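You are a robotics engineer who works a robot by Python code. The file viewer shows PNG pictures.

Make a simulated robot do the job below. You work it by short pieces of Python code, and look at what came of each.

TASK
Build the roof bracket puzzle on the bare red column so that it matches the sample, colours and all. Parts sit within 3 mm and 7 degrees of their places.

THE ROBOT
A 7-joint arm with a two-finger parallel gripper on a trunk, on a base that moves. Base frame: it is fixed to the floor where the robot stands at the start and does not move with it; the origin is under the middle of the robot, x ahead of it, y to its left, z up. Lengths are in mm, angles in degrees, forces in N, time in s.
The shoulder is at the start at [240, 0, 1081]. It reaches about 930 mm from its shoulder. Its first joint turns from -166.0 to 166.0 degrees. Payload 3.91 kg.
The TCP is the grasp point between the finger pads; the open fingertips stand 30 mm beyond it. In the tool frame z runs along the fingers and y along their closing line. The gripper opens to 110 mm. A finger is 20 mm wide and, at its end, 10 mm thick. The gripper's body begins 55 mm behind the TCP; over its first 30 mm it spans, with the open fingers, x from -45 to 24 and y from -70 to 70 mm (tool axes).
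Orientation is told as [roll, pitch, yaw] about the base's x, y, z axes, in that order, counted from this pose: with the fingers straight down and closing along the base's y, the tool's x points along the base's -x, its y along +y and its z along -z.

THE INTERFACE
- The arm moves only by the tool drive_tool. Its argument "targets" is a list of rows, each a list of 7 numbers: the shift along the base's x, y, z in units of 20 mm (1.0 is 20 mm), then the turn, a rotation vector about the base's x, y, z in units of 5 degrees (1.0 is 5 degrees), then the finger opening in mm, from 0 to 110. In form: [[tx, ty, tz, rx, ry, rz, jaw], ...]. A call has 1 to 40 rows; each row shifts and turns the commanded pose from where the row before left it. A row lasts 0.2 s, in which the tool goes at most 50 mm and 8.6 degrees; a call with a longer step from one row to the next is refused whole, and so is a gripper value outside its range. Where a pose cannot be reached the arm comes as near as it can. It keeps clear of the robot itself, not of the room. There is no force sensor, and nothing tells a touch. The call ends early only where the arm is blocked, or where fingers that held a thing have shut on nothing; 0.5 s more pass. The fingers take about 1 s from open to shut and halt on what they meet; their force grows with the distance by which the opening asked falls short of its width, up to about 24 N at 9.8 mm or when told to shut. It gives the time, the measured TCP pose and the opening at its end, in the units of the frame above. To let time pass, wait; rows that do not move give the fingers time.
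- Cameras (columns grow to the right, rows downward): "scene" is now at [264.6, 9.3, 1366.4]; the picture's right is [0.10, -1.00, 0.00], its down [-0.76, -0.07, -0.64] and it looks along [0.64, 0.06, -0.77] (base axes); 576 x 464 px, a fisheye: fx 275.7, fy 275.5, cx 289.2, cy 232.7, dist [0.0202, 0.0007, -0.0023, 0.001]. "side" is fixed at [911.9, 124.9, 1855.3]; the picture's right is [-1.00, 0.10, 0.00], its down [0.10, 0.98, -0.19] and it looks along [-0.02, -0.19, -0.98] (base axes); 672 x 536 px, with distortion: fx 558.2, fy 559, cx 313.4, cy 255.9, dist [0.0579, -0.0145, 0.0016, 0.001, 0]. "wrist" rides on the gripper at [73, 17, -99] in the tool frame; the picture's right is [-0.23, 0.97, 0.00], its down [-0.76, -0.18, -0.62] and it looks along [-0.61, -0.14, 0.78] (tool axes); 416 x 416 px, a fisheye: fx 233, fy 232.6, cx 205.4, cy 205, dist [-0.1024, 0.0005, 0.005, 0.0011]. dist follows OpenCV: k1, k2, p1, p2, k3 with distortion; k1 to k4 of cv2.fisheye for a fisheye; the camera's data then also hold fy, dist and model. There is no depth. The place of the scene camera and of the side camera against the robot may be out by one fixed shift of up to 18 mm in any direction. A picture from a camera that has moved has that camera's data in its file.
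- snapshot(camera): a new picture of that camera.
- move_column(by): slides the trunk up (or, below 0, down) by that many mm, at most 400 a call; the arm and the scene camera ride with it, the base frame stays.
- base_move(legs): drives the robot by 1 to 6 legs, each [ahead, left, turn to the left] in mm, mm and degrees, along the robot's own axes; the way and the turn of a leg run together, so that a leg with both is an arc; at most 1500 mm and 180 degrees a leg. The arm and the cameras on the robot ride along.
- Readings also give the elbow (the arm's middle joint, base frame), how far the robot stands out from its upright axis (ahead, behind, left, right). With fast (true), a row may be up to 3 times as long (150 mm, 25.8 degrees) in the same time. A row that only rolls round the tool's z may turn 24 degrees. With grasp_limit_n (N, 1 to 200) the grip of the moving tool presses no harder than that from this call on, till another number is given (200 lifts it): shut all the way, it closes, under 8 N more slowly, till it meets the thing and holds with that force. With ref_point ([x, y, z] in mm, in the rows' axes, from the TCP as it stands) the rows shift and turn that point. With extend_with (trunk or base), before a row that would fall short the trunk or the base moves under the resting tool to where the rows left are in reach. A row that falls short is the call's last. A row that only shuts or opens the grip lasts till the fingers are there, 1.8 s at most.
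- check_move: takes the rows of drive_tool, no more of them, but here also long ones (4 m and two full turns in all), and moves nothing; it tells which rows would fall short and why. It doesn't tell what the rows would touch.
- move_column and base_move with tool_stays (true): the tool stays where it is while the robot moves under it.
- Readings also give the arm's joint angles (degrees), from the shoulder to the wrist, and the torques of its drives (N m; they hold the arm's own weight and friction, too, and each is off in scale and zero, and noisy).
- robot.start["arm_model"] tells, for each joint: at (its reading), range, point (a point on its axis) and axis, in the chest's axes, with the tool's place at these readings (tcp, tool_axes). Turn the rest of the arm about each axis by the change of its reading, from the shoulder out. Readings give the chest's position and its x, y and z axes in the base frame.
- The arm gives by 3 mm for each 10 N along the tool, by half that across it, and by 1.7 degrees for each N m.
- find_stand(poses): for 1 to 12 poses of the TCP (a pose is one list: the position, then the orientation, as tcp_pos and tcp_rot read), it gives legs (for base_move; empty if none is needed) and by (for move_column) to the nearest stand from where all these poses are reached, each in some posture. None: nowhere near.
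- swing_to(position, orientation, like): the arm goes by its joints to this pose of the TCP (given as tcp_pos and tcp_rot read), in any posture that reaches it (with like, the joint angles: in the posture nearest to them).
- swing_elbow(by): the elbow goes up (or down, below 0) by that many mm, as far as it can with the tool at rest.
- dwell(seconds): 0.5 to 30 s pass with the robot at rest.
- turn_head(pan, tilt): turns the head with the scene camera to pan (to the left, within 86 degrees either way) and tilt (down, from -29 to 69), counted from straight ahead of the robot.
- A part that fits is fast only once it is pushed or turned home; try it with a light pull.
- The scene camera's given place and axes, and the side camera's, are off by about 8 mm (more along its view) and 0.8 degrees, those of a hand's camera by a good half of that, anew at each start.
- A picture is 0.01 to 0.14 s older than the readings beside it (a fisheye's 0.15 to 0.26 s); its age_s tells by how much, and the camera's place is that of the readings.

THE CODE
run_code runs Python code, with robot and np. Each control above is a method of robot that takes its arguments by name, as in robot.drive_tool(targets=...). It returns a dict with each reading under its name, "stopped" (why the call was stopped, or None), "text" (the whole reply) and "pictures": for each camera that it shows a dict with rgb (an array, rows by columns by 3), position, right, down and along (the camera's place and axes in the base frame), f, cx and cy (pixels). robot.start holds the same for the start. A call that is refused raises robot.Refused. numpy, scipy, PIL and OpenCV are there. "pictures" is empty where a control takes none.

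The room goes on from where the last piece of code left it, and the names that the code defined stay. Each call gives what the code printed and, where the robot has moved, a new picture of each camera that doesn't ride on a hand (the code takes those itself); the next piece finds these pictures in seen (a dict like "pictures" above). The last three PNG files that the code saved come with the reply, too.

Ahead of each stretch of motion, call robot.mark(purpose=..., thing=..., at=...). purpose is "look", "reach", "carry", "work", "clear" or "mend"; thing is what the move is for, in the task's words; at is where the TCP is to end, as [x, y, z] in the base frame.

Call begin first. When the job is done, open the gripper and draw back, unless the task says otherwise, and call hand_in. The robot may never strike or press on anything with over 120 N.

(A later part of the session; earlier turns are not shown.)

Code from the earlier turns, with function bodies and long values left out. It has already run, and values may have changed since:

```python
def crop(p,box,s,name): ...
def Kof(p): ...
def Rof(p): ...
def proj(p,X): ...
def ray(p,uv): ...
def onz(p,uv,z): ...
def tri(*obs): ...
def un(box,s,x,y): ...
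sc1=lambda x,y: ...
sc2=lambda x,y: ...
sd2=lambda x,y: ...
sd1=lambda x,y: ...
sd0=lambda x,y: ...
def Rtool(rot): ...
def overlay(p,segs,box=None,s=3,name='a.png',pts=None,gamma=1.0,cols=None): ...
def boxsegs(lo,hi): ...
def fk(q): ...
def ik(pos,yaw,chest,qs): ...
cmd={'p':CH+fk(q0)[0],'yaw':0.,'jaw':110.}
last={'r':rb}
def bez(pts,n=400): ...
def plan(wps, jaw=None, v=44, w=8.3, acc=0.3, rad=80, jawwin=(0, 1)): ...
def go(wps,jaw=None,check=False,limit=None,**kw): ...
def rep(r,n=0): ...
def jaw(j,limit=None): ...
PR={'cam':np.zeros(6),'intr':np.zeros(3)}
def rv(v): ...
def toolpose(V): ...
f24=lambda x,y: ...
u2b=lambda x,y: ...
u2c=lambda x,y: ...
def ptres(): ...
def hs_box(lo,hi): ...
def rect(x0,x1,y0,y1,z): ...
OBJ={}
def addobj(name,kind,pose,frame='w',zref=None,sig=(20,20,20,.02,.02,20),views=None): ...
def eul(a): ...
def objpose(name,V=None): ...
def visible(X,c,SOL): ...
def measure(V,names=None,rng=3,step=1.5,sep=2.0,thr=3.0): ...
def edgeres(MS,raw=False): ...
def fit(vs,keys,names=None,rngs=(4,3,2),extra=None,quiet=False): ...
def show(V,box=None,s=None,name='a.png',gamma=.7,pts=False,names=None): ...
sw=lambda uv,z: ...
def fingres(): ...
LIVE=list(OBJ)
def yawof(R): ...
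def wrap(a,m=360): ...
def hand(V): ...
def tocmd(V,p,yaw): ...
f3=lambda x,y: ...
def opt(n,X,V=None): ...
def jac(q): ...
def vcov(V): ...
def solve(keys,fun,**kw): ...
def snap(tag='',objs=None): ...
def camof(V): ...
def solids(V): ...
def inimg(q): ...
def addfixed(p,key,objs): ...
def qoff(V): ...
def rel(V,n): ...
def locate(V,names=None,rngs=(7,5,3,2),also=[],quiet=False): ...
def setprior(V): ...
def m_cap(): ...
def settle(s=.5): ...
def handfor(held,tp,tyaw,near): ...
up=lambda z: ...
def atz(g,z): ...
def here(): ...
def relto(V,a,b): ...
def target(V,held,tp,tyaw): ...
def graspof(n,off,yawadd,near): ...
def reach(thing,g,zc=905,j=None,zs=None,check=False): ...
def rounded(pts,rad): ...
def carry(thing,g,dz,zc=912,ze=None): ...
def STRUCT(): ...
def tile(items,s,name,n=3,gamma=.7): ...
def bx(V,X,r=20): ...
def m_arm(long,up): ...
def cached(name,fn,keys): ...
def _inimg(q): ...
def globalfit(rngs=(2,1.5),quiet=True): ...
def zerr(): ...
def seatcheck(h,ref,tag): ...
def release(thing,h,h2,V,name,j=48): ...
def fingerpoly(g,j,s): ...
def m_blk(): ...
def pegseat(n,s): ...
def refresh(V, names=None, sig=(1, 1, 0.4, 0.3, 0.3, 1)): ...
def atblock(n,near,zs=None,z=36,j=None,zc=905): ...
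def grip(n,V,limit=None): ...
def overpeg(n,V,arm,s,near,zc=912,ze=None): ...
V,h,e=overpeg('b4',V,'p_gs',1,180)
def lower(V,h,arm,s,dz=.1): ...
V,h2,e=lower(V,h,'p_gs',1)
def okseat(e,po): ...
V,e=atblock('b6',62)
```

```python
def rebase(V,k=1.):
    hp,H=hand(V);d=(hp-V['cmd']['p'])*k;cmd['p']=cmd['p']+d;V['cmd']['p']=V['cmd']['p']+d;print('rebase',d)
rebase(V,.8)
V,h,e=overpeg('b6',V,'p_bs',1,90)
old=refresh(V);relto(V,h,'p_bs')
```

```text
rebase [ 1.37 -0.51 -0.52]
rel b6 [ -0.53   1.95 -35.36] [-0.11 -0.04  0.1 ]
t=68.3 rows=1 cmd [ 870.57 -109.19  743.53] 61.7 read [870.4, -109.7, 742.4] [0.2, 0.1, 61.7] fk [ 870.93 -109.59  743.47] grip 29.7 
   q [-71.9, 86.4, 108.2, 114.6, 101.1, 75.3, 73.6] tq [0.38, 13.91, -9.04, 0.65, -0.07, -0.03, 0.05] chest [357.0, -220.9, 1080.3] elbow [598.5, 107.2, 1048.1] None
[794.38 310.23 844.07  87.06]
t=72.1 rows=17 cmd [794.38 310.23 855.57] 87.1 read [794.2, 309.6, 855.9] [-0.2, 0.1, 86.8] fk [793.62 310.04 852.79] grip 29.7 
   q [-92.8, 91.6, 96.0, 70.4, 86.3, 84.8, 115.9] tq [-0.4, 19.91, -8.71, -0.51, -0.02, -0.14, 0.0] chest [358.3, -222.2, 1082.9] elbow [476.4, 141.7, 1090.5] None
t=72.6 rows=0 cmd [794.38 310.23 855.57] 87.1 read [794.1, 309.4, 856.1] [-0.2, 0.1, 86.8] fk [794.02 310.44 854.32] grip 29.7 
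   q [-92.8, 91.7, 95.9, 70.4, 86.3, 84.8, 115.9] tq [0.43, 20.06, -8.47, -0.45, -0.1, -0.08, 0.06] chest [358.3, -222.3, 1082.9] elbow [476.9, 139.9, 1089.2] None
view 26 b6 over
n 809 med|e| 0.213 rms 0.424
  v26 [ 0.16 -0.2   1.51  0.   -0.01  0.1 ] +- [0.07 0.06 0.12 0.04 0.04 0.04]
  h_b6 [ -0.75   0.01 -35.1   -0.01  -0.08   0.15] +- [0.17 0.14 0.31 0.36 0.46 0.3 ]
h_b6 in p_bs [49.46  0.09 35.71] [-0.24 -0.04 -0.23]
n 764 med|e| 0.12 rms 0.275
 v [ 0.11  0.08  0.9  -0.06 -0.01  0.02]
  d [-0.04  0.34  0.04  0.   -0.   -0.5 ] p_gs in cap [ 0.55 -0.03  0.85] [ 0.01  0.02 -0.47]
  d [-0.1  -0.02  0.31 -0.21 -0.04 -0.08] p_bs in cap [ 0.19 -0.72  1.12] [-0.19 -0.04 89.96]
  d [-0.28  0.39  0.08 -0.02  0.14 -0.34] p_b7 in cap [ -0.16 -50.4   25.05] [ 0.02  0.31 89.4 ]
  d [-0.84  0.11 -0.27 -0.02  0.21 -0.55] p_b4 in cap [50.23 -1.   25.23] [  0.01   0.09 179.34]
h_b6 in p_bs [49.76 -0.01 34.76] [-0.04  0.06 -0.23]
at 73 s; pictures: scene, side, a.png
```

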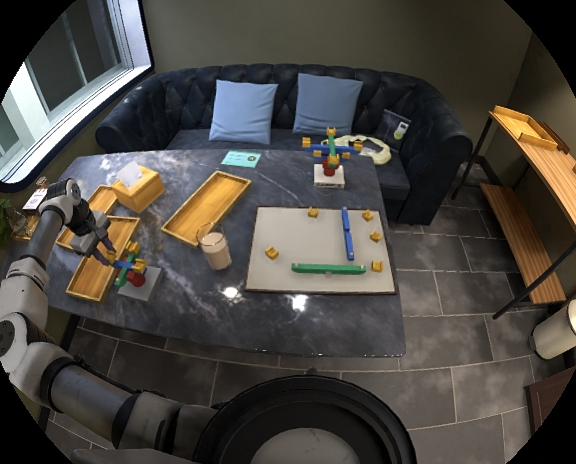

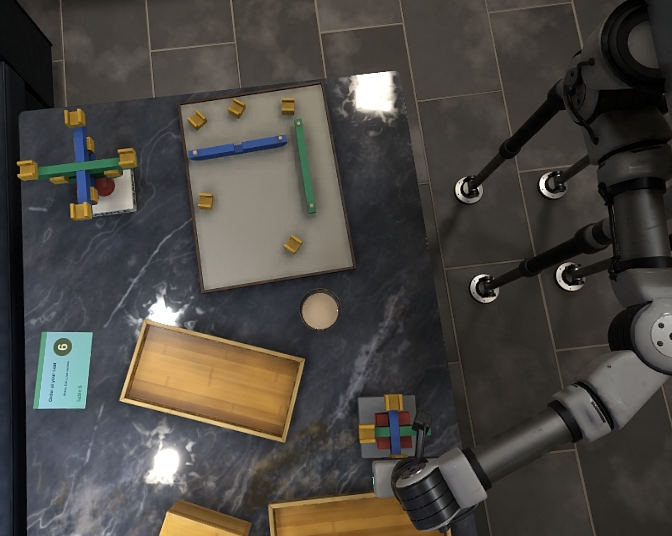

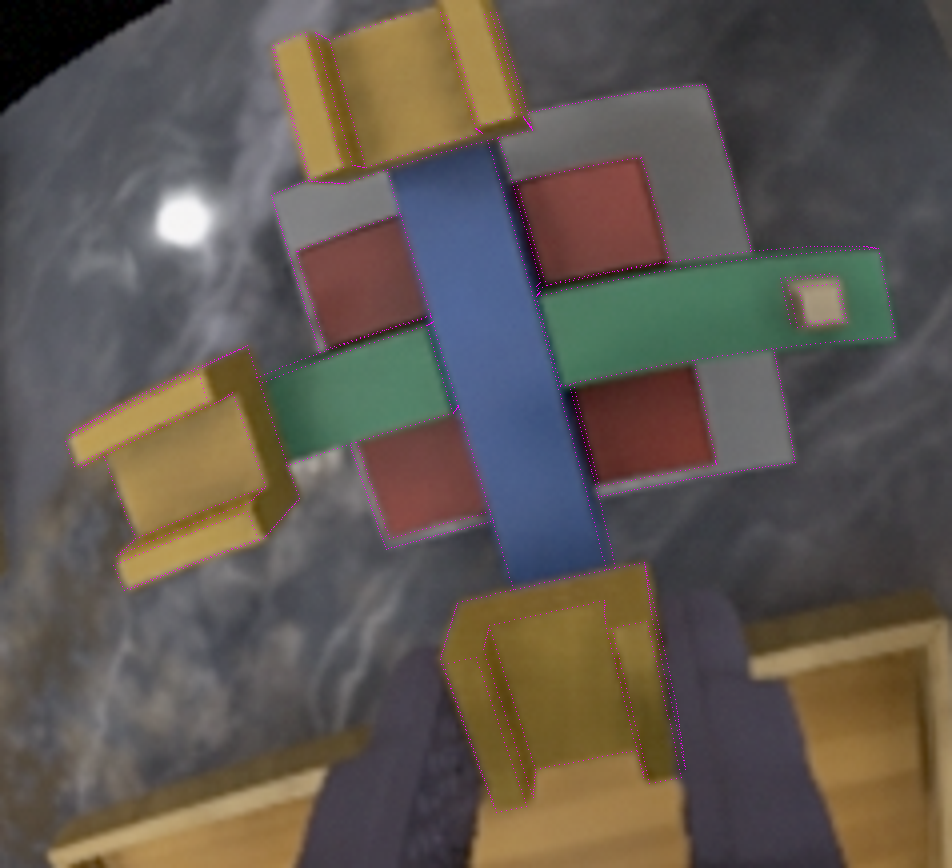

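```python
for n in('p_gs','p_bs'): PR[n][2]=785.35;PR[n][3:5]=0
V,h2,e=lower(V,h,'p_bs',1,dz=.3)
if okseat(e,50):
    V=release("yellow block",h,h2,V,'p_b6',j=42);relto(V,'p_b6','p_bs');old=refresh(V)
```

```text
[794.5  310.47 843.93  87.29]
t=74.1 rows=6 cmd [794.5  310.47 844.23] 87.3 read [794.3, 309.5, 843.6] [-0.1, 0.1, 87.4] fk [794.19 310.84 841.99] grip 29.7 
   q [-92.6, 90.8, 96.6, 70.0, 86.8, 83.9, 115.5] tq [0.3, 19.69, -8.76, -0.99, -0.12, -0.16, 0.13] chest [358.2, -222.3, 1082.9] elbow [479.7, 141.1, 1085.6] None
t=74.6 rows=0 cmd [794.5  310.47 844.23] 87.3 read [794.4, 309.6, 843.7] [-0.1, 0.1, 87.4] fk [793.86 310.7  841.99] grip 29.7 
   q [-92.6, 90.8, 96.6, 70.0, 86.8, 84.0, 115.5] tq [0.02, 20.31, -8.81, -0.4, -0.08, -0.13, 0.04] chest [358.3, -222.3, 1082.9] elbow [479.7, 141.1, 1085.6] None
view 27 h_b6 seated
n 847 med|e| 0.232 rms 0.412
  v27 [ 1.02  0.19  1.48 -0.11  0.04 -0.08] +- [0.06 0.05 0.1  0.05 0.04 0.04]
  h_b6_27 [ -0.67  -0.02 -35.17   0.14  -0.2    0.1 ] +- [0.24 0.16 0.46 0.43 0.56 0.35]
h_b6_27 in p_bs [50.23 -0.63 23.38] [0.05 0.02 0.2 ]
t=75.4 rows=1 cmd [794.5  310.47 844.23] 87.3 read [794.4, 309.6, 843.7] [-0.1, 0.1, 87.4] fk [793.86 310.7  841.99] grip 41.7 
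   q [-92.6, 90.8, 96.6, 70.0, 86.8, 84.0, 115.5] tq [0.2, 19.82, -8.64, -0.33, -0.05, -0.08, 0.03] chest [358.3, -222.3, 1082.9] elbow [476.6, 138.6, 1084.9] None
view 28 p_b6 released
n 833 med|e| 0.243 rms 0.475
  v28 [ 1.06  0.28  1.6  -0.11  0.03 -0.09] +- [0.06 0.05 0.1  0.05 0.04 0.04]
  p_b6 [795.64 310.11 808.36   0.39  -0.04  87.72] +- [0.31 0.32 0.7  0.66 0.41 0.57]
p_b6 in cap [ 1.59 49.75 23.87] [ 0.41 -0.04 90.49]
p_b6 in p_bs [50.47 -1.35 23.01] [ 0.39 -0.04  0.54]
n 790 med|e| 0.112 rms 0.231
 v [ 0.78  0.06  1.05 -0.04 -0.05 -0.  ]
  d [-0.01 -0.5  -0.09  0.07 -0.01  0.45] p_gs in cap [ 0.57 -0.53  0.77] [ 0.07  0.01 -0.02]
  d [-0.18  0.    0.16 -0.17 -0.05 -0.05] p_bs in cap [ 0.01 -0.72  1.02] [-0.14 -0.05 89.91]
  d [-0.35  0.3  -0.05  0.04 -0.1   0.24] p_b7 in cap [ -0.52 -50.11  25.  ] [ 0.06  0.21 89.64]
  d [-0.14  0.05 -0.34 -0.05 -0.01  0.38] p_b4 in cap [50.09 -0.96 24.89] [ -0.03   0.08 179.72]
  d [-1.11 -0.41 -0.11 -0.41  0.01 -0.26] p_b6 in cap [ 0.5  49.29 23.77] [-0.   -0.03 90.23]
at 75 s; pictures: scene, side, a.png, b.png
```

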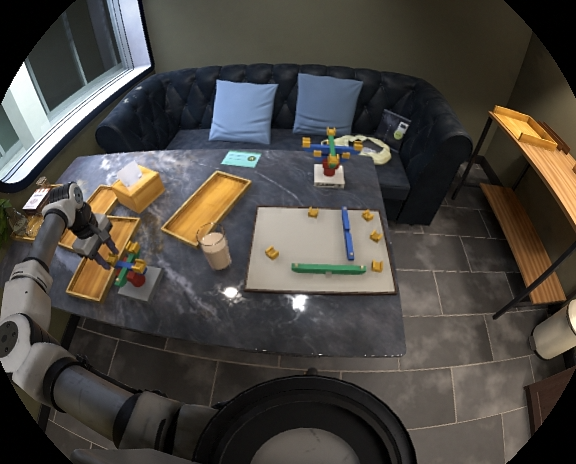

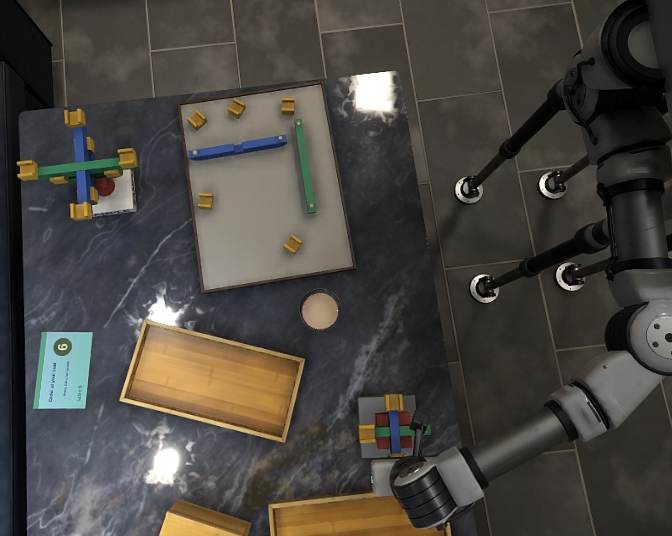

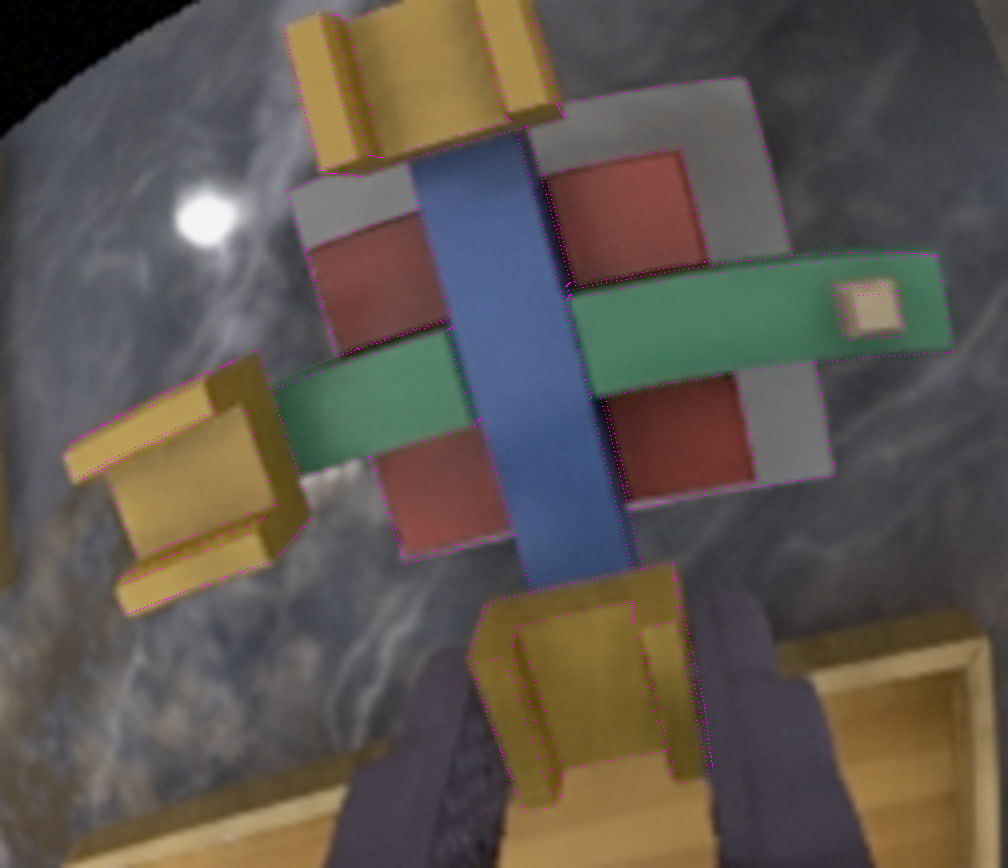

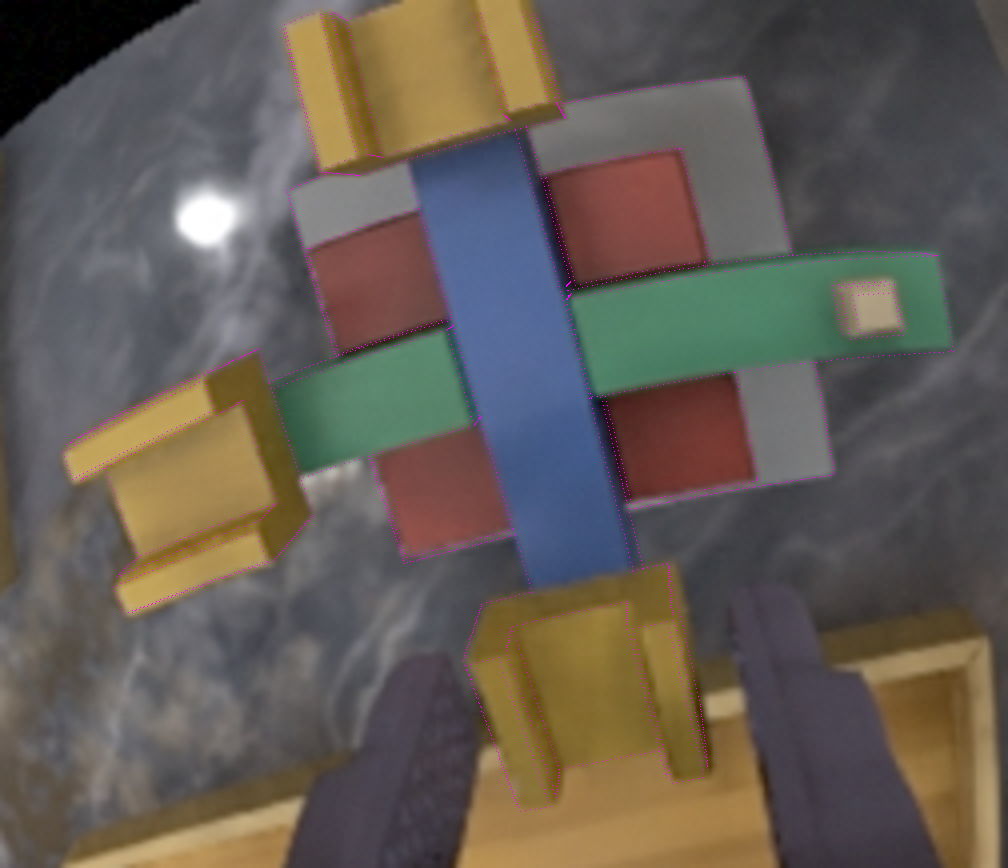

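```python
for n in('p_gs','p_bs'): PR[n][2]=785.35;PR[n][3:5]=0
V,e=atblock('b5',140)
show(V,name='c.png',box=(0,0,416,280),s=2)
def okgrasp(e): return abs(e[0])<3 and abs(e[1])<3 and abs(wrap(e[5],180))<4
assert okgrasp(e) and len(V['M']['b5'])>60
rebase(V,.5)
V,h,e=overpeg('b5',V,'p_gs',-1,180)
old=refresh(V);relto(V,h,'p_gs');show(V,name='a.png')
```

```text
[ 940.99 -110.95  744.05  140.11]
t=79.4 rows=18 cmd [ 940.99 -110.95  744.05] 140.1 read [941.1, -110.4, 743.8] [0.0, -0.3, 139.7] fk [ 941.15 -110.47  744.52] grip 41.7 
   q [-62.2, 88.2, 107.9, 100.8, 95.3, 73.0, 0.6] tq [-0.15, 16.49, -9.08, 0.58, 0.03, -0.2, 0.0] chest [358.8, -221.8, 1080.7] elbow [658.9, 80.3, 1058.5] None
t=79.9 rows=0 cmd [ 940.99 -110.95  744.05] 140.1 read [941.1, -110.3, 744.1] [-0.1, -0.2, 139.7] fk [ 940.99 -110.84  744.56] grip 41.7 
   q [-62.2, 88.2, 107.9, 100.9, 95.4, 73.0, 0.5] tq [0.42, 16.18, -9.23, 0.14, -0.05, -0.11, 0.02] chest [358.8, -221.8, 1080.7] elbow [657.6, 79.7, 1061.1] None
view 29 at b5
n 309 med|e| 0.118 rms 0.245
  v29 [ 0.55  0.89 -0.48  0.04  0.   -0.  ] +- [0.19 0.11 0.23 0.06 0.07 0.06]
  b5 [ 941.05 -110.55   -0.      0.     -0.    140.13] +- [0.18 0.2  0.02 0.02 0.02 0.44]
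rel b5 [ -0.25   0.75 -35.91] [0.11 0.22 0.43]
rebase [ 0.21  0.49 -0.04]
rel b5 [ -0.25   0.75 -35.91] [0.11 0.22 0.43]
t=80.9 rows=1 cmd [ 941.2  -110.46  744.01] 140.1 read [941.1, -110.3, 744.1] [-0.1, -0.2, 139.7] fk [ 940.99 -110.84  744.56] grip 29.8 
   q [-62.2, 88.2, 107.9, 100.9, 95.4, 73.0, 0.5] tq [0.35, 15.8, -9.21, 0.3, -0.04, -0.12, 0.08] chest [358.8, -221.8, 1080.7] elbow [657.6, 79.7, 1061.1] None
[742.05 262.42 844.67 177.01]
t=84.7 rows=17 cmd [742.05 262.42 856.17] 177.0 read [743.4, 261.4, 856.3] [0.2, 0.0, 176.9] fk [742.18 262.95 856.56] grip 29.8 
   q [-103.6, 95.1, 98.1, 89.1, 84.6, 82.2, 18.3] tq [0.55, 17.06, -9.25, -1.14, 0.04, -0.17, 0.09] chest [357.9, -220.3, 1080.2] elbow [407.7, 137.5, 1110.3] None
t=85.2 rows=0 cmd [742.05 262.42 856.17] 177.0 read [743.5, 260.9, 856.2] [0.2, 0.0, 177.0] fk [742.73 262.4  856.49] grip 29.8 
   q [-103.6, 95.1, 98.1, 89.2, 84.6, 82.1, 18.2] tq [0.71, 17.64, -9.39, -1.05, -0.17, -0.03, 0.1] chest [357.9, -220.4, 1080.2] elbow [407.7, 137.5, 1110.3] None
view 30 b5 over
n 828 med|e| 0.216 rms 0.327
  v30 [-0.43 -0.15 -0.87 -0.   -0.1  -0.13] +- [0.05 0.06 0.1  0.04 0.04 0.04]
  h_b5 [ -0.53   0.16 -35.69   0.3   -0.11  -0.12] +- [0.17 0.13 0.3  0.35 0.51 0.3 ]
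h_b5 in p_gs [-49.49  -0.82  34.42] [  0.47  -0.04 179.52]
n 818 med|e| 0.157 rms 0.283
 v [-0.05 -0.23 -0.28 -0.01  0.01 -0.02]
  d [ 0.02  0.1   0.41  0.24  0.02 -0.02] p_gs in cap [ 0.58 -0.44  1.27] [ 0.24  0.04 -0.04]
  d [ 0.1  -0.01  0.32  0.23  0.03  0.1 ] p_bs in cap [ 0.11 -0.72  1.18] [ 0.26  0.03 90.01]
  d [ 0.49 -0.22  0.19 -0.04  0.08  0.29] p_b7 in cap [ -0.02 -50.31  25.19] [ 0.02  0.29 89.93]
  d [0.44 0.17 0.25 0.03 0.09 0.25] p_b4 in cap [50.52 -0.77 25.14] [ -0.     0.17 179.97]
  d [-0.08  0.26  0.1   0.02 -0.07 -0.31] p_b6 in cap [ 0.4  49.54 23.87] [ 0.02 -0.09 89.92]
h_b5 in p_gs [-49.21  -0.86  34.58] [  0.72  -0.13 179.65]
at 85 s; pictures: scene, side, c.png, a.png
```

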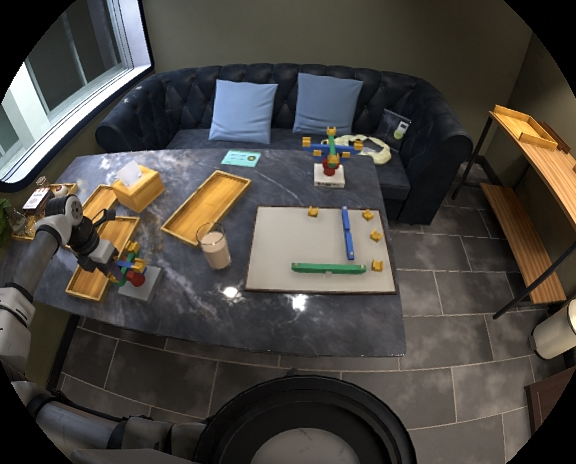

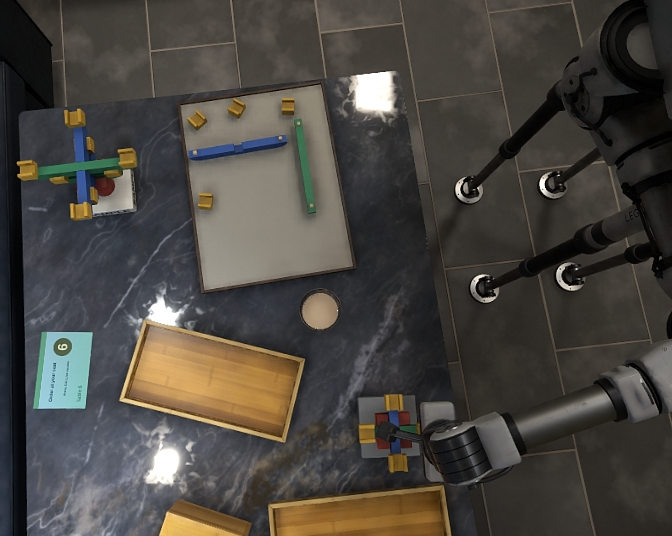

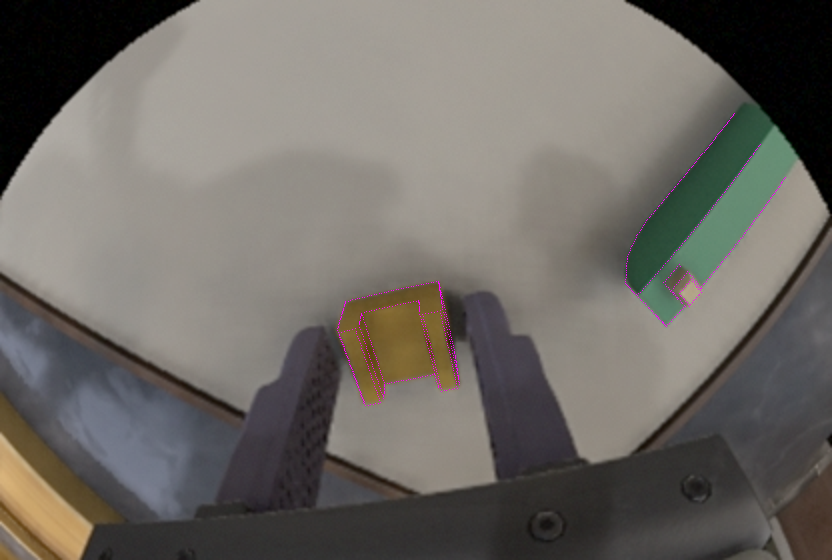

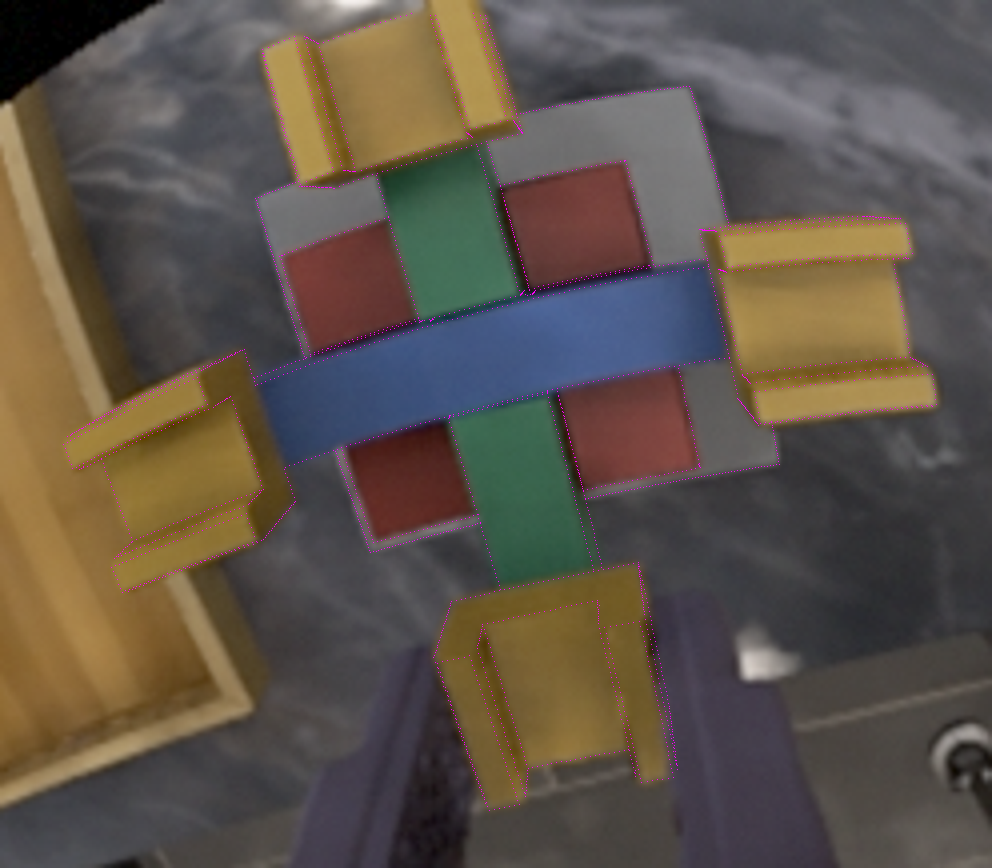

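```python
V,h2,e=lower(V,h,'p_gs',-1,dz=.1)
if okseat(e,50):
    V=release("yellow block",h,h2,V,'p_b5',j=42);relto(V,'p_b5','p_gs');old=refresh(V,sig=(1,1,1.5,.3,.3,1));show(V,name='b.png')
```

```text
[741.33 263.37 845.01 177.37]
t=86.6 rows=6 cmd [741.33 263.37 845.11] 177.4 read [741.1, 262.7, 845.2] [0.2, 0.0, 176.9] fk [741.53 263.28 845.54] grip 29.8 
   q [-103.6, 94.3, 98.9, 89.0, 85.3, 81.3, 18.4] tq [0.33, 17.51, -9.67, -0.78, 0.02, -0.16, 0.04] chest [357.9, -220.4, 1080.2] elbow [406.5, 134.2, 1101.1] None
t=87.1 rows=0 cmd [741.33 263.37 845.11] 177.4 read [741.2, 262.6, 845.2] [0.2, 0.0, 176.9] fk [741.18 263.19 845.54] grip 29.8 
   q [-103.6, 94.3, 98.9, 89.0, 85.3, 81.4, 18.3] tq [0.07, 17.78, -9.73, -0.84, -0.02, -0.11, 0.04] chest [357.9, -220.4, 1080.2] elbow [406.5, 134.2, 1101.1] None
view 31 h_b5 seated
n 887 med|e| 0.165 rms 0.317
  v31 [ 0.14  0.04 -0.2  -0.   -0.01  0.04] +- [0.04 0.05 0.1  0.04 0.04 0.03]
  h_b5_31 [ -0.65   0.27 -35.31   0.37  -0.37  -0.33] +- [0.23 0.14 0.4  0.41 0.64 0.32]
h_b5_31 in p_gs [-50.29   0.27  24.13] [  0.83  -0.4  179.47]
t=87.9 rows=1 cmd [741.33 263.37 845.11] 177.4 read [741.2, 262.6, 845.2] [0.2, -0.1, 177.5] fk [741.53 263.28 845.54] grip 41.7 
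   q [-103.6, 94.3, 98.9, 89.0, 85.3, 81.3, 17.8] tq [-0.19, 17.72, -9.43, -0.95, -0.04, -0.12, 0.08] chest [357.9, -220.4, 1080.2] elbow [406.5, 134.2, 1101.1] None
view 32 p_b5 released
n 871 med|e| 0.152 rms 0.31
  v32 [ 0.07 -0.27 -0.14 -0.02 -0.02 -0.01] +- [0.04 0.05 0.1  0.04 0.04 0.03]
  p_b5 [742.11 262.62 809.84   0.07  -0.15 177.01] +- [0.24 0.18 0.44 0.49 0.43 0.38]
p_b5 in cap [-49.6   -0.27  25.37] [  0.07  -0.17 179.78]
p_b5 in p_gs [-50.2    0.23  24.07] [  0.31  -0.13 179.82]
n 806 med|e| 0.127 rms 0.259
 v [ 0.14 -0.2  -0.19 -0.03  0.01 -0.02]
  d [ 0.   -0.12  1.7   0.01  0.05 -0.06] p_gs in cap [ 0.59 -0.56  2.97] [ 0.25  0.09 -0.1 ]
  d [ 0.4  -0.02  1.79 -0.03 -0.02 -0.01] p_bs in cap [ 0.51 -0.73  2.97] [ 0.23  0.01 90.  ]
  d [ 0.21  0.21  0.31 -0.04 -0.06  0.09] p_b7 in cap [  0.18 -50.09  25.5 ] [-0.02  0.23 90.02]
  d [-0.19 -0.08  0.3  -0.01  0.01  0.02] p_b4 in cap [50.34 -0.85 25.43] [ -0.01   0.18 179.99]
  d [ 0.18 -0.12  0.44 -0.02  0.04  0.01] p_b6 in cap [ 0.59 49.43 24.31] [-0.   -0.06 89.93]
  d [-0.01  0.11 -0.17 -0.05  0.06  0.  ] p_b5 in cap [-49.61  -0.16  25.2 ] [  0.02  -0.11 179.78]
at 88 s; pictures: scene, side, a.png, b.png
```

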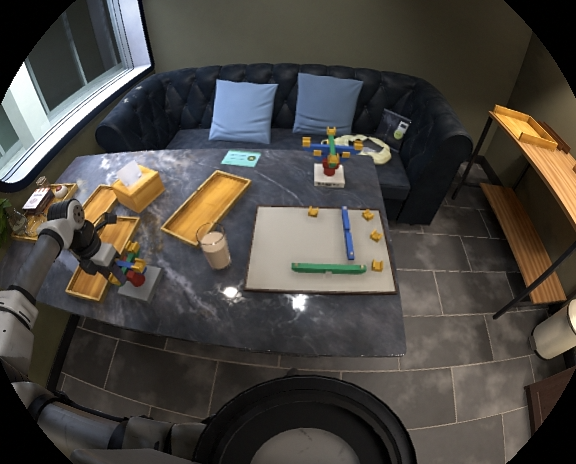

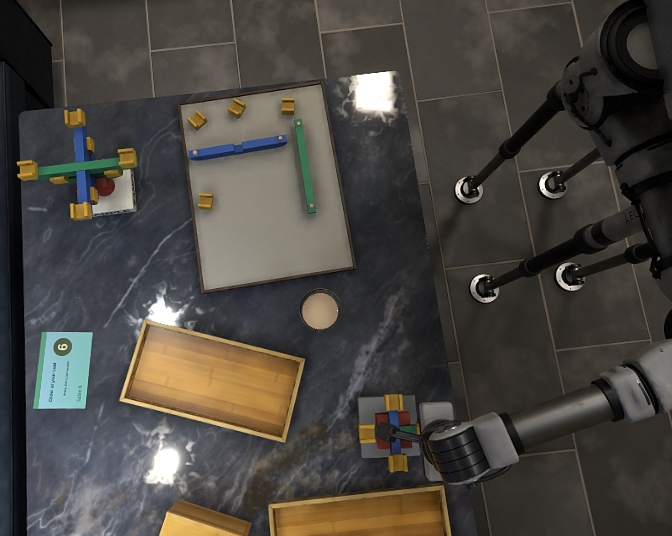

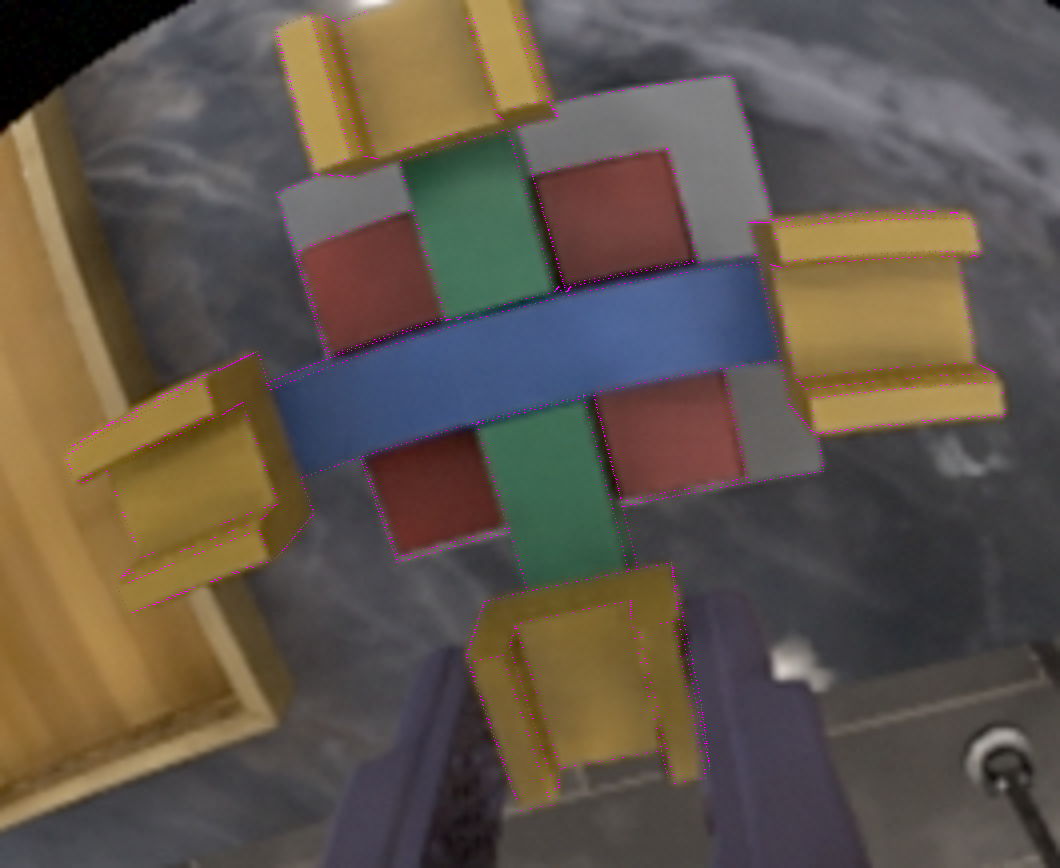

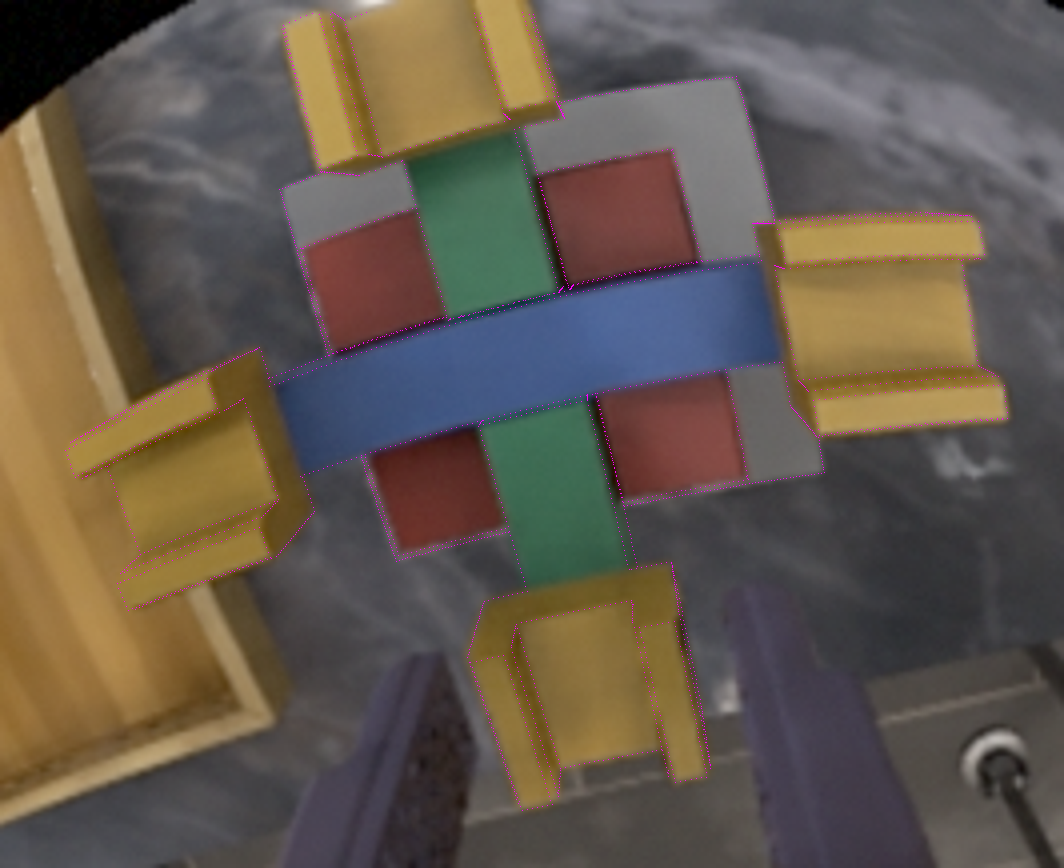

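```python
def tidy():
    for n in('p_gs','p_bs'): PR[n][2]=785.45;PR[n][3:5]=0
    for n in('p_b7','p_b4','p_b6','p_b5'): PR[n][2]=809.6;PR[n][3:5]=0
tidy();old=refresh(V,sig=(1,1,.15,.1,.1,1));tidy();rebase(V,.5)
g=graspof('bl',(-22,0,35),0,180);print(g)
reach("long blue arm",g,zc=905)
V=snap('at bl');fit([V['i']],['v%d'%V['i'],'bl']);e=rel(V,'bl');show(V,name='a.png',box=(0,0,416,280),s=3)
```

```text
n 892 med|e| 0.159 rms 0.308
 v [ 0.17 -0.23 -0.43 -0.02  0.01 -0.02]
  d [ 0.02  0.14  0.07  0.03  0.   -0.04] p_gs in cap [ 0.6  -0.42  1.03] [ 0.04  0.03 -0.14]
  d [-0.12  0.    0.08  0.05 -0.   -0.14] p_bs in cap [ 0.39 -0.73  1.04] [ 0.07 -0.   89.86]
  d [-0.03 -0.06 -0.01 -0.    0.06  0.05] p_b7 in cap [  0.16 -50.15  25.1 ] [ 0.02  0.06 90.07]
  d [ 0.03 -0.    0.   -0.    0.04  0.04] p_b4 in cap [50.36 -0.85 25.09] [  -0.      0.02 -179.97]
  d [ 0.24 -0.5  -0.02 -0.   -0.02 -0.07] p_b6 in cap [ 0.86 48.95 25.09] [ 0.02 -0.02 89.86]
  d [ 0.14 -0.06 -0.01  0.   -0.01 -0.03] p_b5 in cap [-49.47  -0.21  25.12] [  0.    -0.03 179.76]
rebase [ 0.09 -0.11 -0.1 ]
[1014.24 -330.56  743.05  184.61]
t=92.7 rows=22 cmd [1014.24 -330.56  743.05] 184.6 read [1013.5, -329.7, 742.6] [0.1, 0.1, -175.5] fk [1013.24 -330.76  741.38] grip 41.7 
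   q [-29.6, 88.5, 108.5, 84.1, 89.6, 71.5, -59.3] tq [0.21, 18.19, -8.96, -0.49, 0.06, -0.18, 0.04] chest [359.2, -222.4, 1082.5] elbow [787.1, -75.9, 1059.8] None
t=93.2 rows=0 cmd [1014.24 -330.56  743.05] 184.6 read [1013.4, -329.7, 742.8] [0.1, 0.1, -175.5] fk [1013.15 -331.33  741.35] grip 41.7 
   q [-29.6, 88.5, 108.5, 84.2, 89.7, 71.4, -59.3] tq [-0.02, 18.72, -9.18, -0.16, -0.03, -0.14, 0.07] chest [359.2, -222.4, 1082.5] elbow [785.0, -72.3, 1061.9] None
view 33 at bl
n 784 med|e| 0.094 rms 0.207
  v33 [ 0.78  0.3   0.64  0.09 -0.07  0.1 ] +- [0.08 0.09 0.09 0.05 0.06 0.04]
  bl [1037.22 -328.72   -0.      0.     -0.      4.55] +- [0.12 0.08 0.02 0.02 0.02 0.05]
rel bl [-23.34  -0.1  -34.3 ] [ -0.03   0.17 179.95]
at 93 s; pictures: scene, side, a.png
```

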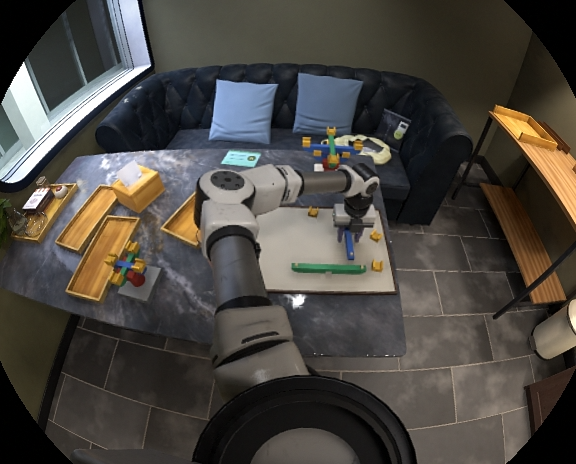

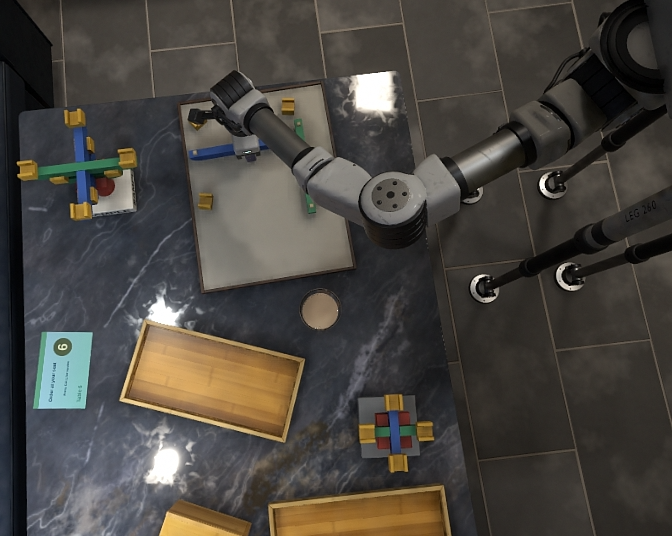

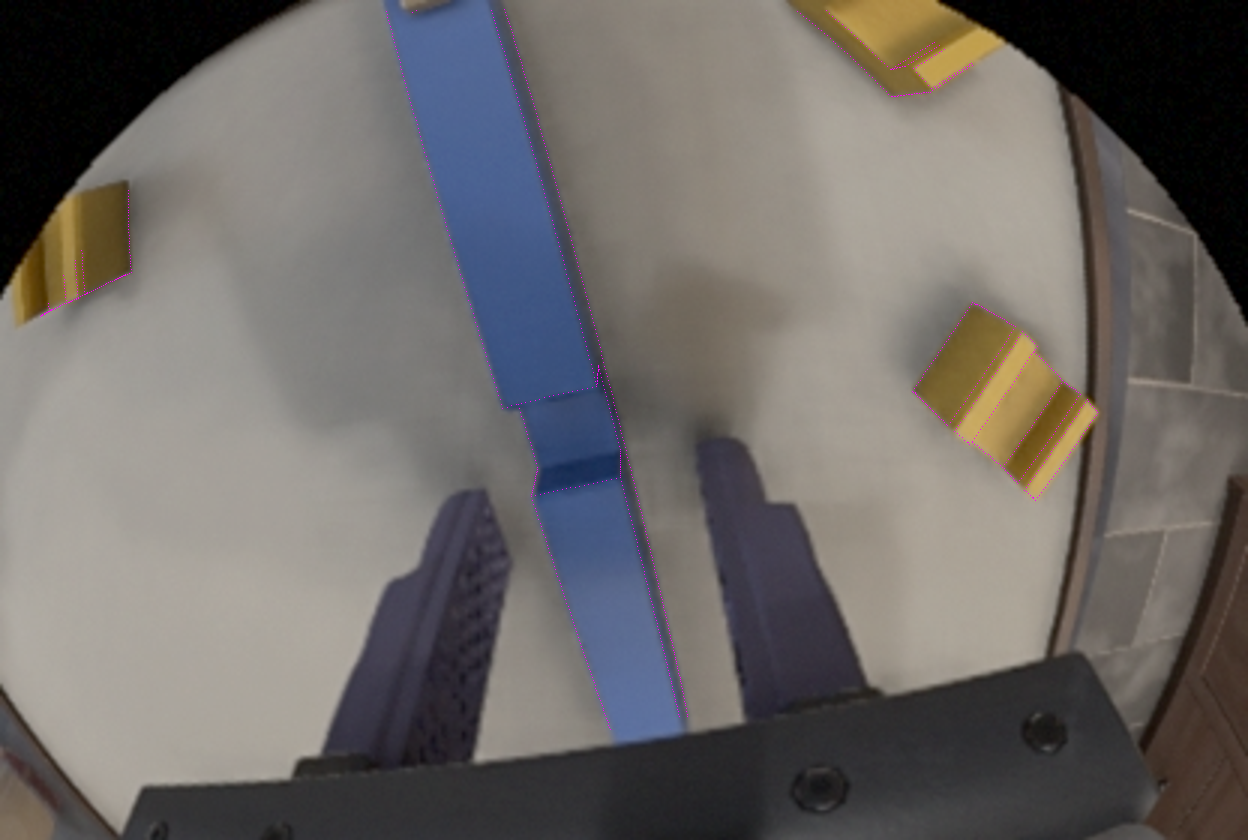

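```python
Vbl=V
def crossing():
    a,b,c,d=[PR[n][:2] for n in('p_b7','p_b6','p_b5','p_b4')]
    t=np.linalg.solve(np.c_[b-a,c-d],c-a);p=a+t[0]*(b-a)
    return np.r_[p,809.6+PR['blk'][4]+.5],np.degrees(np.arctan2(*(b-a)[::-1])),np.degrees(np.arctan2(*(d-c)[::-1]))
h=grip('bl',V);assert 13<last['r']['grip_width']<17
tp,ty,_=crossing();g=handfor(h,tp,ty,270);print(tp,ty,g)
carry("long blue arm",g,14,zc=912,ze=920)
V=snap('bl over',STRUCT());fit([V['i']],['v%d'%V['i'],h]);old=refresh(V,sig=(.5,.5,.15,.1,.1,.5))
for n in('p_b7','p_b6','p_b5','p_b4'):relto(V,n,h)
show(V,name='a.png')
```

```text
rel bl [-23.34  -0.1  -34.3 ] [ -0.03   0.17 179.95]
t=94.4 rows=1 cmd [1014.24 -330.56  743.05] 184.6 read [1013.4, -329.6, 742.8] [0.1, 0.1, -175.5] fk [1013.85 -330.07  742.1 ] grip 15.1 
   q [-29.7, 88.6, 108.5, 84.2, 89.7, 71.4, -59.3] tq [0.36, 18.47, -9.09, -0.53, -0.03, -0.11, 0.07] chest [359.2, -222.4, 1082.5] elbow [785.0, -72.3, 1061.9] None
[792.14 259.94 821.46] 86.82858754458255 [790.71 236.64 855.76 266.63]
t=99.0 rows=21 cmd [790.71 236.64 869.76] 266.6 read [789.9, 237.2, 869.4] [-0.1, 0.2, -93.6] fk [789.4  236.71 869.38] grip 15.1 
   q [-96.9, 101.0, 102.6, 88.3, 78.4, 78.1, -75.5] tq [0.52, 17.75, -9.48, -2.03, -0.02, -0.09, 0.11] chest [359.2, -222.3, 1082.2] elbow [451.3, 134.4, 1139.9] None
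t=99.5 rows=0 cmd [790.71 236.64 869.76] 266.6 read [790.2, 236.9, 869.6] [-0.1, 0.1, -93.6] fk [789.4  236.71 869.38] grip 15.1 
   q [-96.9, 101.0, 102.6, 88.3, 78.4, 78.1, -75.5] tq [0.23, 18.27, -9.43, -1.54, -0.02, -0.1, 0.07] chest [359.2, -222.4, 1082.2] elbow [451.3, 134.4, 1139.9] None
view 34 bl over
n 826 med|e| 0.133 rms 0.347
  v34 [ 0.61 -1.03  0.33  0.12 -0.02  0.02] +- [0.08 0.07 0.12 0.05 0.05 0.04]
  h_bl [-23.06   0.17 -34.33  -0.3    0.24 179.95] +- [0.15 0.09 0.29 0.17 0.33 0.08]
n 812 med|e| 0.114 rms 0.269
 v [ 0.62 -0.32  0.54 -0.02 -0.02  0.02]
  d [ 0.02  0.39 -0.01 -0.01  0.    0.08] p_gs in cap [ 0.6  -0.03  0.95] [-0.01  0.02 -0.06]
  d [ 0.42 -0.02 -0.    0.01  0.   -0.23] p_bs in cap [ 0.81 -0.73  0.96] [ 0.03  0.   89.62]
  d [0. 0. 0. 0. 0. 0.] p_b7 in cap [  0.16 -50.15  25.11] [ 0.02 -0.   90.07]
  d [ 0.06  0.63 -0.    0.    0.    0.23] p_b4 in cap [50.39 -0.23 25.09] [   0.     -0.02 -179.74]
  d [ 0.03  0.53  0.   -0.    0.01  0.11] p_b6 in cap [ 0.86 49.47 25.11] [ 0.02  0.01 89.97]
  d [-0.18  0.62 -0.02  0.02 -0.02 -0.27] p_b5 in cap [-49.69   0.39  25.11] [  0.02  -0.05 179.49]
p_b7 in h_bl [-49.07  -0.57 -26.25] [ 0.2  -0.2   0.87]
p_b6 in h_bl [ 50.56   0.11 -25.89] [ 0.2  -0.2   0.76]
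p_b5 in h_bl [  0.78  49.97 -25.91] [-0.18 -0.23 90.28]
p_b4 in h_bl [  1.55 -50.11 -26.25] [-0.2  -0.2  91.05]
at 100 s; pictures: scene, side, a.png
```

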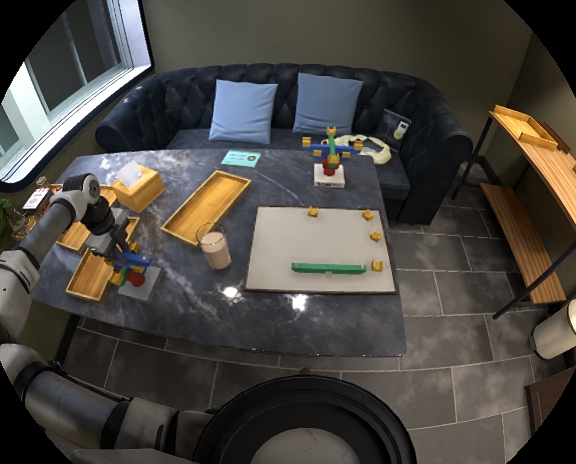

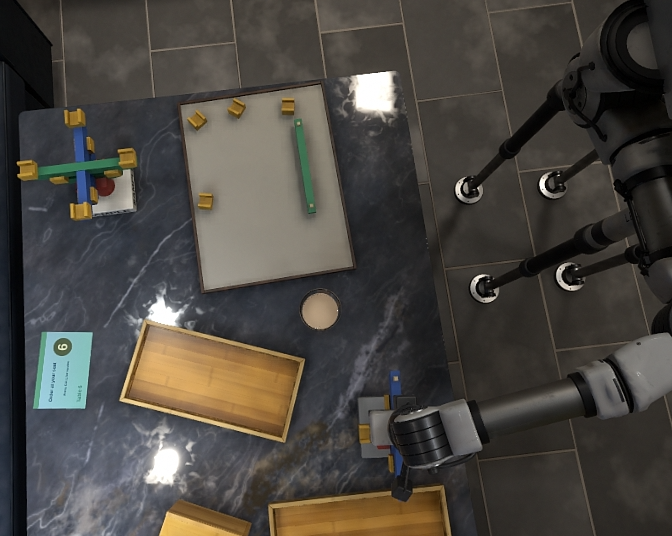

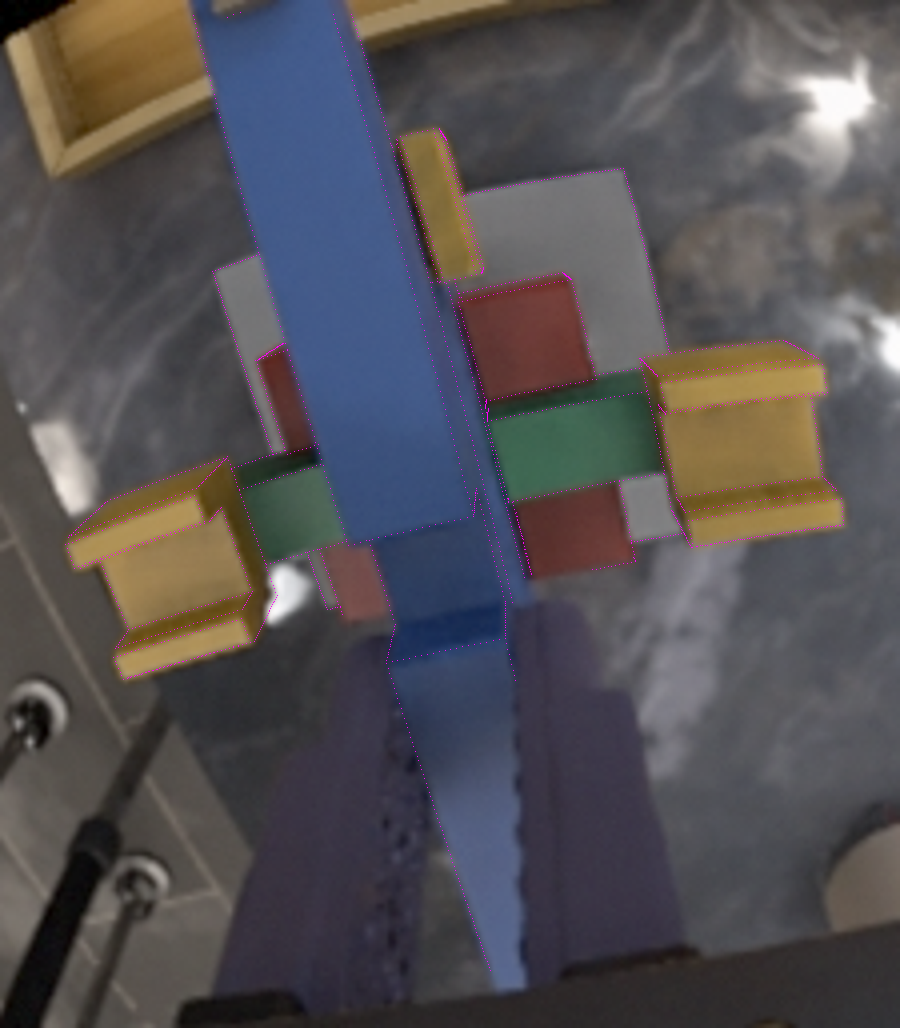

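```python
tp,ty,_=crossing();g=target(V,h,tp,ty);print(tp,ty,g);z0=zerr();t0=last['r']['joint torques'][1]
go([g+up(12),g+up(5.5)],v=4,rad=1)
if zerr()-z0<1.5 and last['r']['joint torques'][1]>t0-2.2:
    go([g],v=5)
settle();V,h2,e=seatcheck(h,'cap','bl seated')
for n in('p_b7','p_b6','p_b5','p_b4'):relto(V,n,h2)
```

```text
[792.17 260.55 821.46] 86.83049519528599 [791.26 237.68 855.55 267.02]
t=100.7 rows=5 cmd [791.26 237.68 861.05] 267.0 read [791.9, 237.1, 861.5] [0.0, 0.0, -93.0] fk [790.45 237.29 861.48] grip 15.1 
   q [-96.6, 100.4, 103.2, 88.0, 78.9, 77.5, -76.0] tq [0.35, 17.86, -9.3, -1.74, 0.06, -0.19, 0.1] chest [359.2, -222.4, 1082.2] elbow [451.2, 134.6, 1136.9] None
t=101.9 rows=4 cmd [791.26 237.68 855.55] 267.0 read [790.4, 237.1, 857.0] [-0.1, 0.0, -93.0] fk [790.74 237.81 856.06] grip 15.1 
   q [-96.5, 100.0, 103.6, 87.9, 79.3, 77.0, -76.0] tq [0.38, 17.6, -9.15, -1.67, 0.1, -0.22, 0.02] chest [359.2, -222.4, 1082.2] elbow [453.3, 133.6, 1136.7] None
t=102.4 rows=0 cmd [791.26 237.68 855.55] 267.0 read [790.4, 237.0, 856.7] [-0.1, 0.0, -93.0] fk [790.84 237.12 855.93] grip 15.1 
   q [-96.5, 100.0, 103.6, 88.0, 79.3, 77.0, -76.0] tq [-0.06, 18.24, -9.74, -1.49, -0.04, -0.08, 0.06] chest [359.2, -222.4, 1082.2] elbow [453.3, 133.6, 1136.7] None
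view 35 bl seated
n 874 med|e| 0.115 rms 0.276
  v35 [ 0.62 -0.07  0.18 -0.02  0.04  0.02] +- [0.06 0.06 0.1  0.05 0.05 0.04]
  h_bl_35 [-23.33   0.18 -34.08  -0.14  -0.05 179.92] +- [0.17 0.13 0.46 0.2  0.48 0.11]
h_bl_35 in cap [ 0.83 -0.   37.36] [-0.02 -0.05 89.67]
p_b7 in h_bl_35 [-50.16   0.39 -12.2 ] [0.04 0.05 0.4 ]
p_b6 in h_bl_35 [ 49.47   0.27 -12.28] [0.04 0.06 0.29]
p_b5 in h_bl_35 [  0.1   50.53 -12.23] [ 0.07 -0.06 89.81]
p_b4 in h_bl_35 [  0.05 -49.56 -12.29] [ 0.05 -0.04 90.58]
at 102 s; pictures: scene, side, a.png
```

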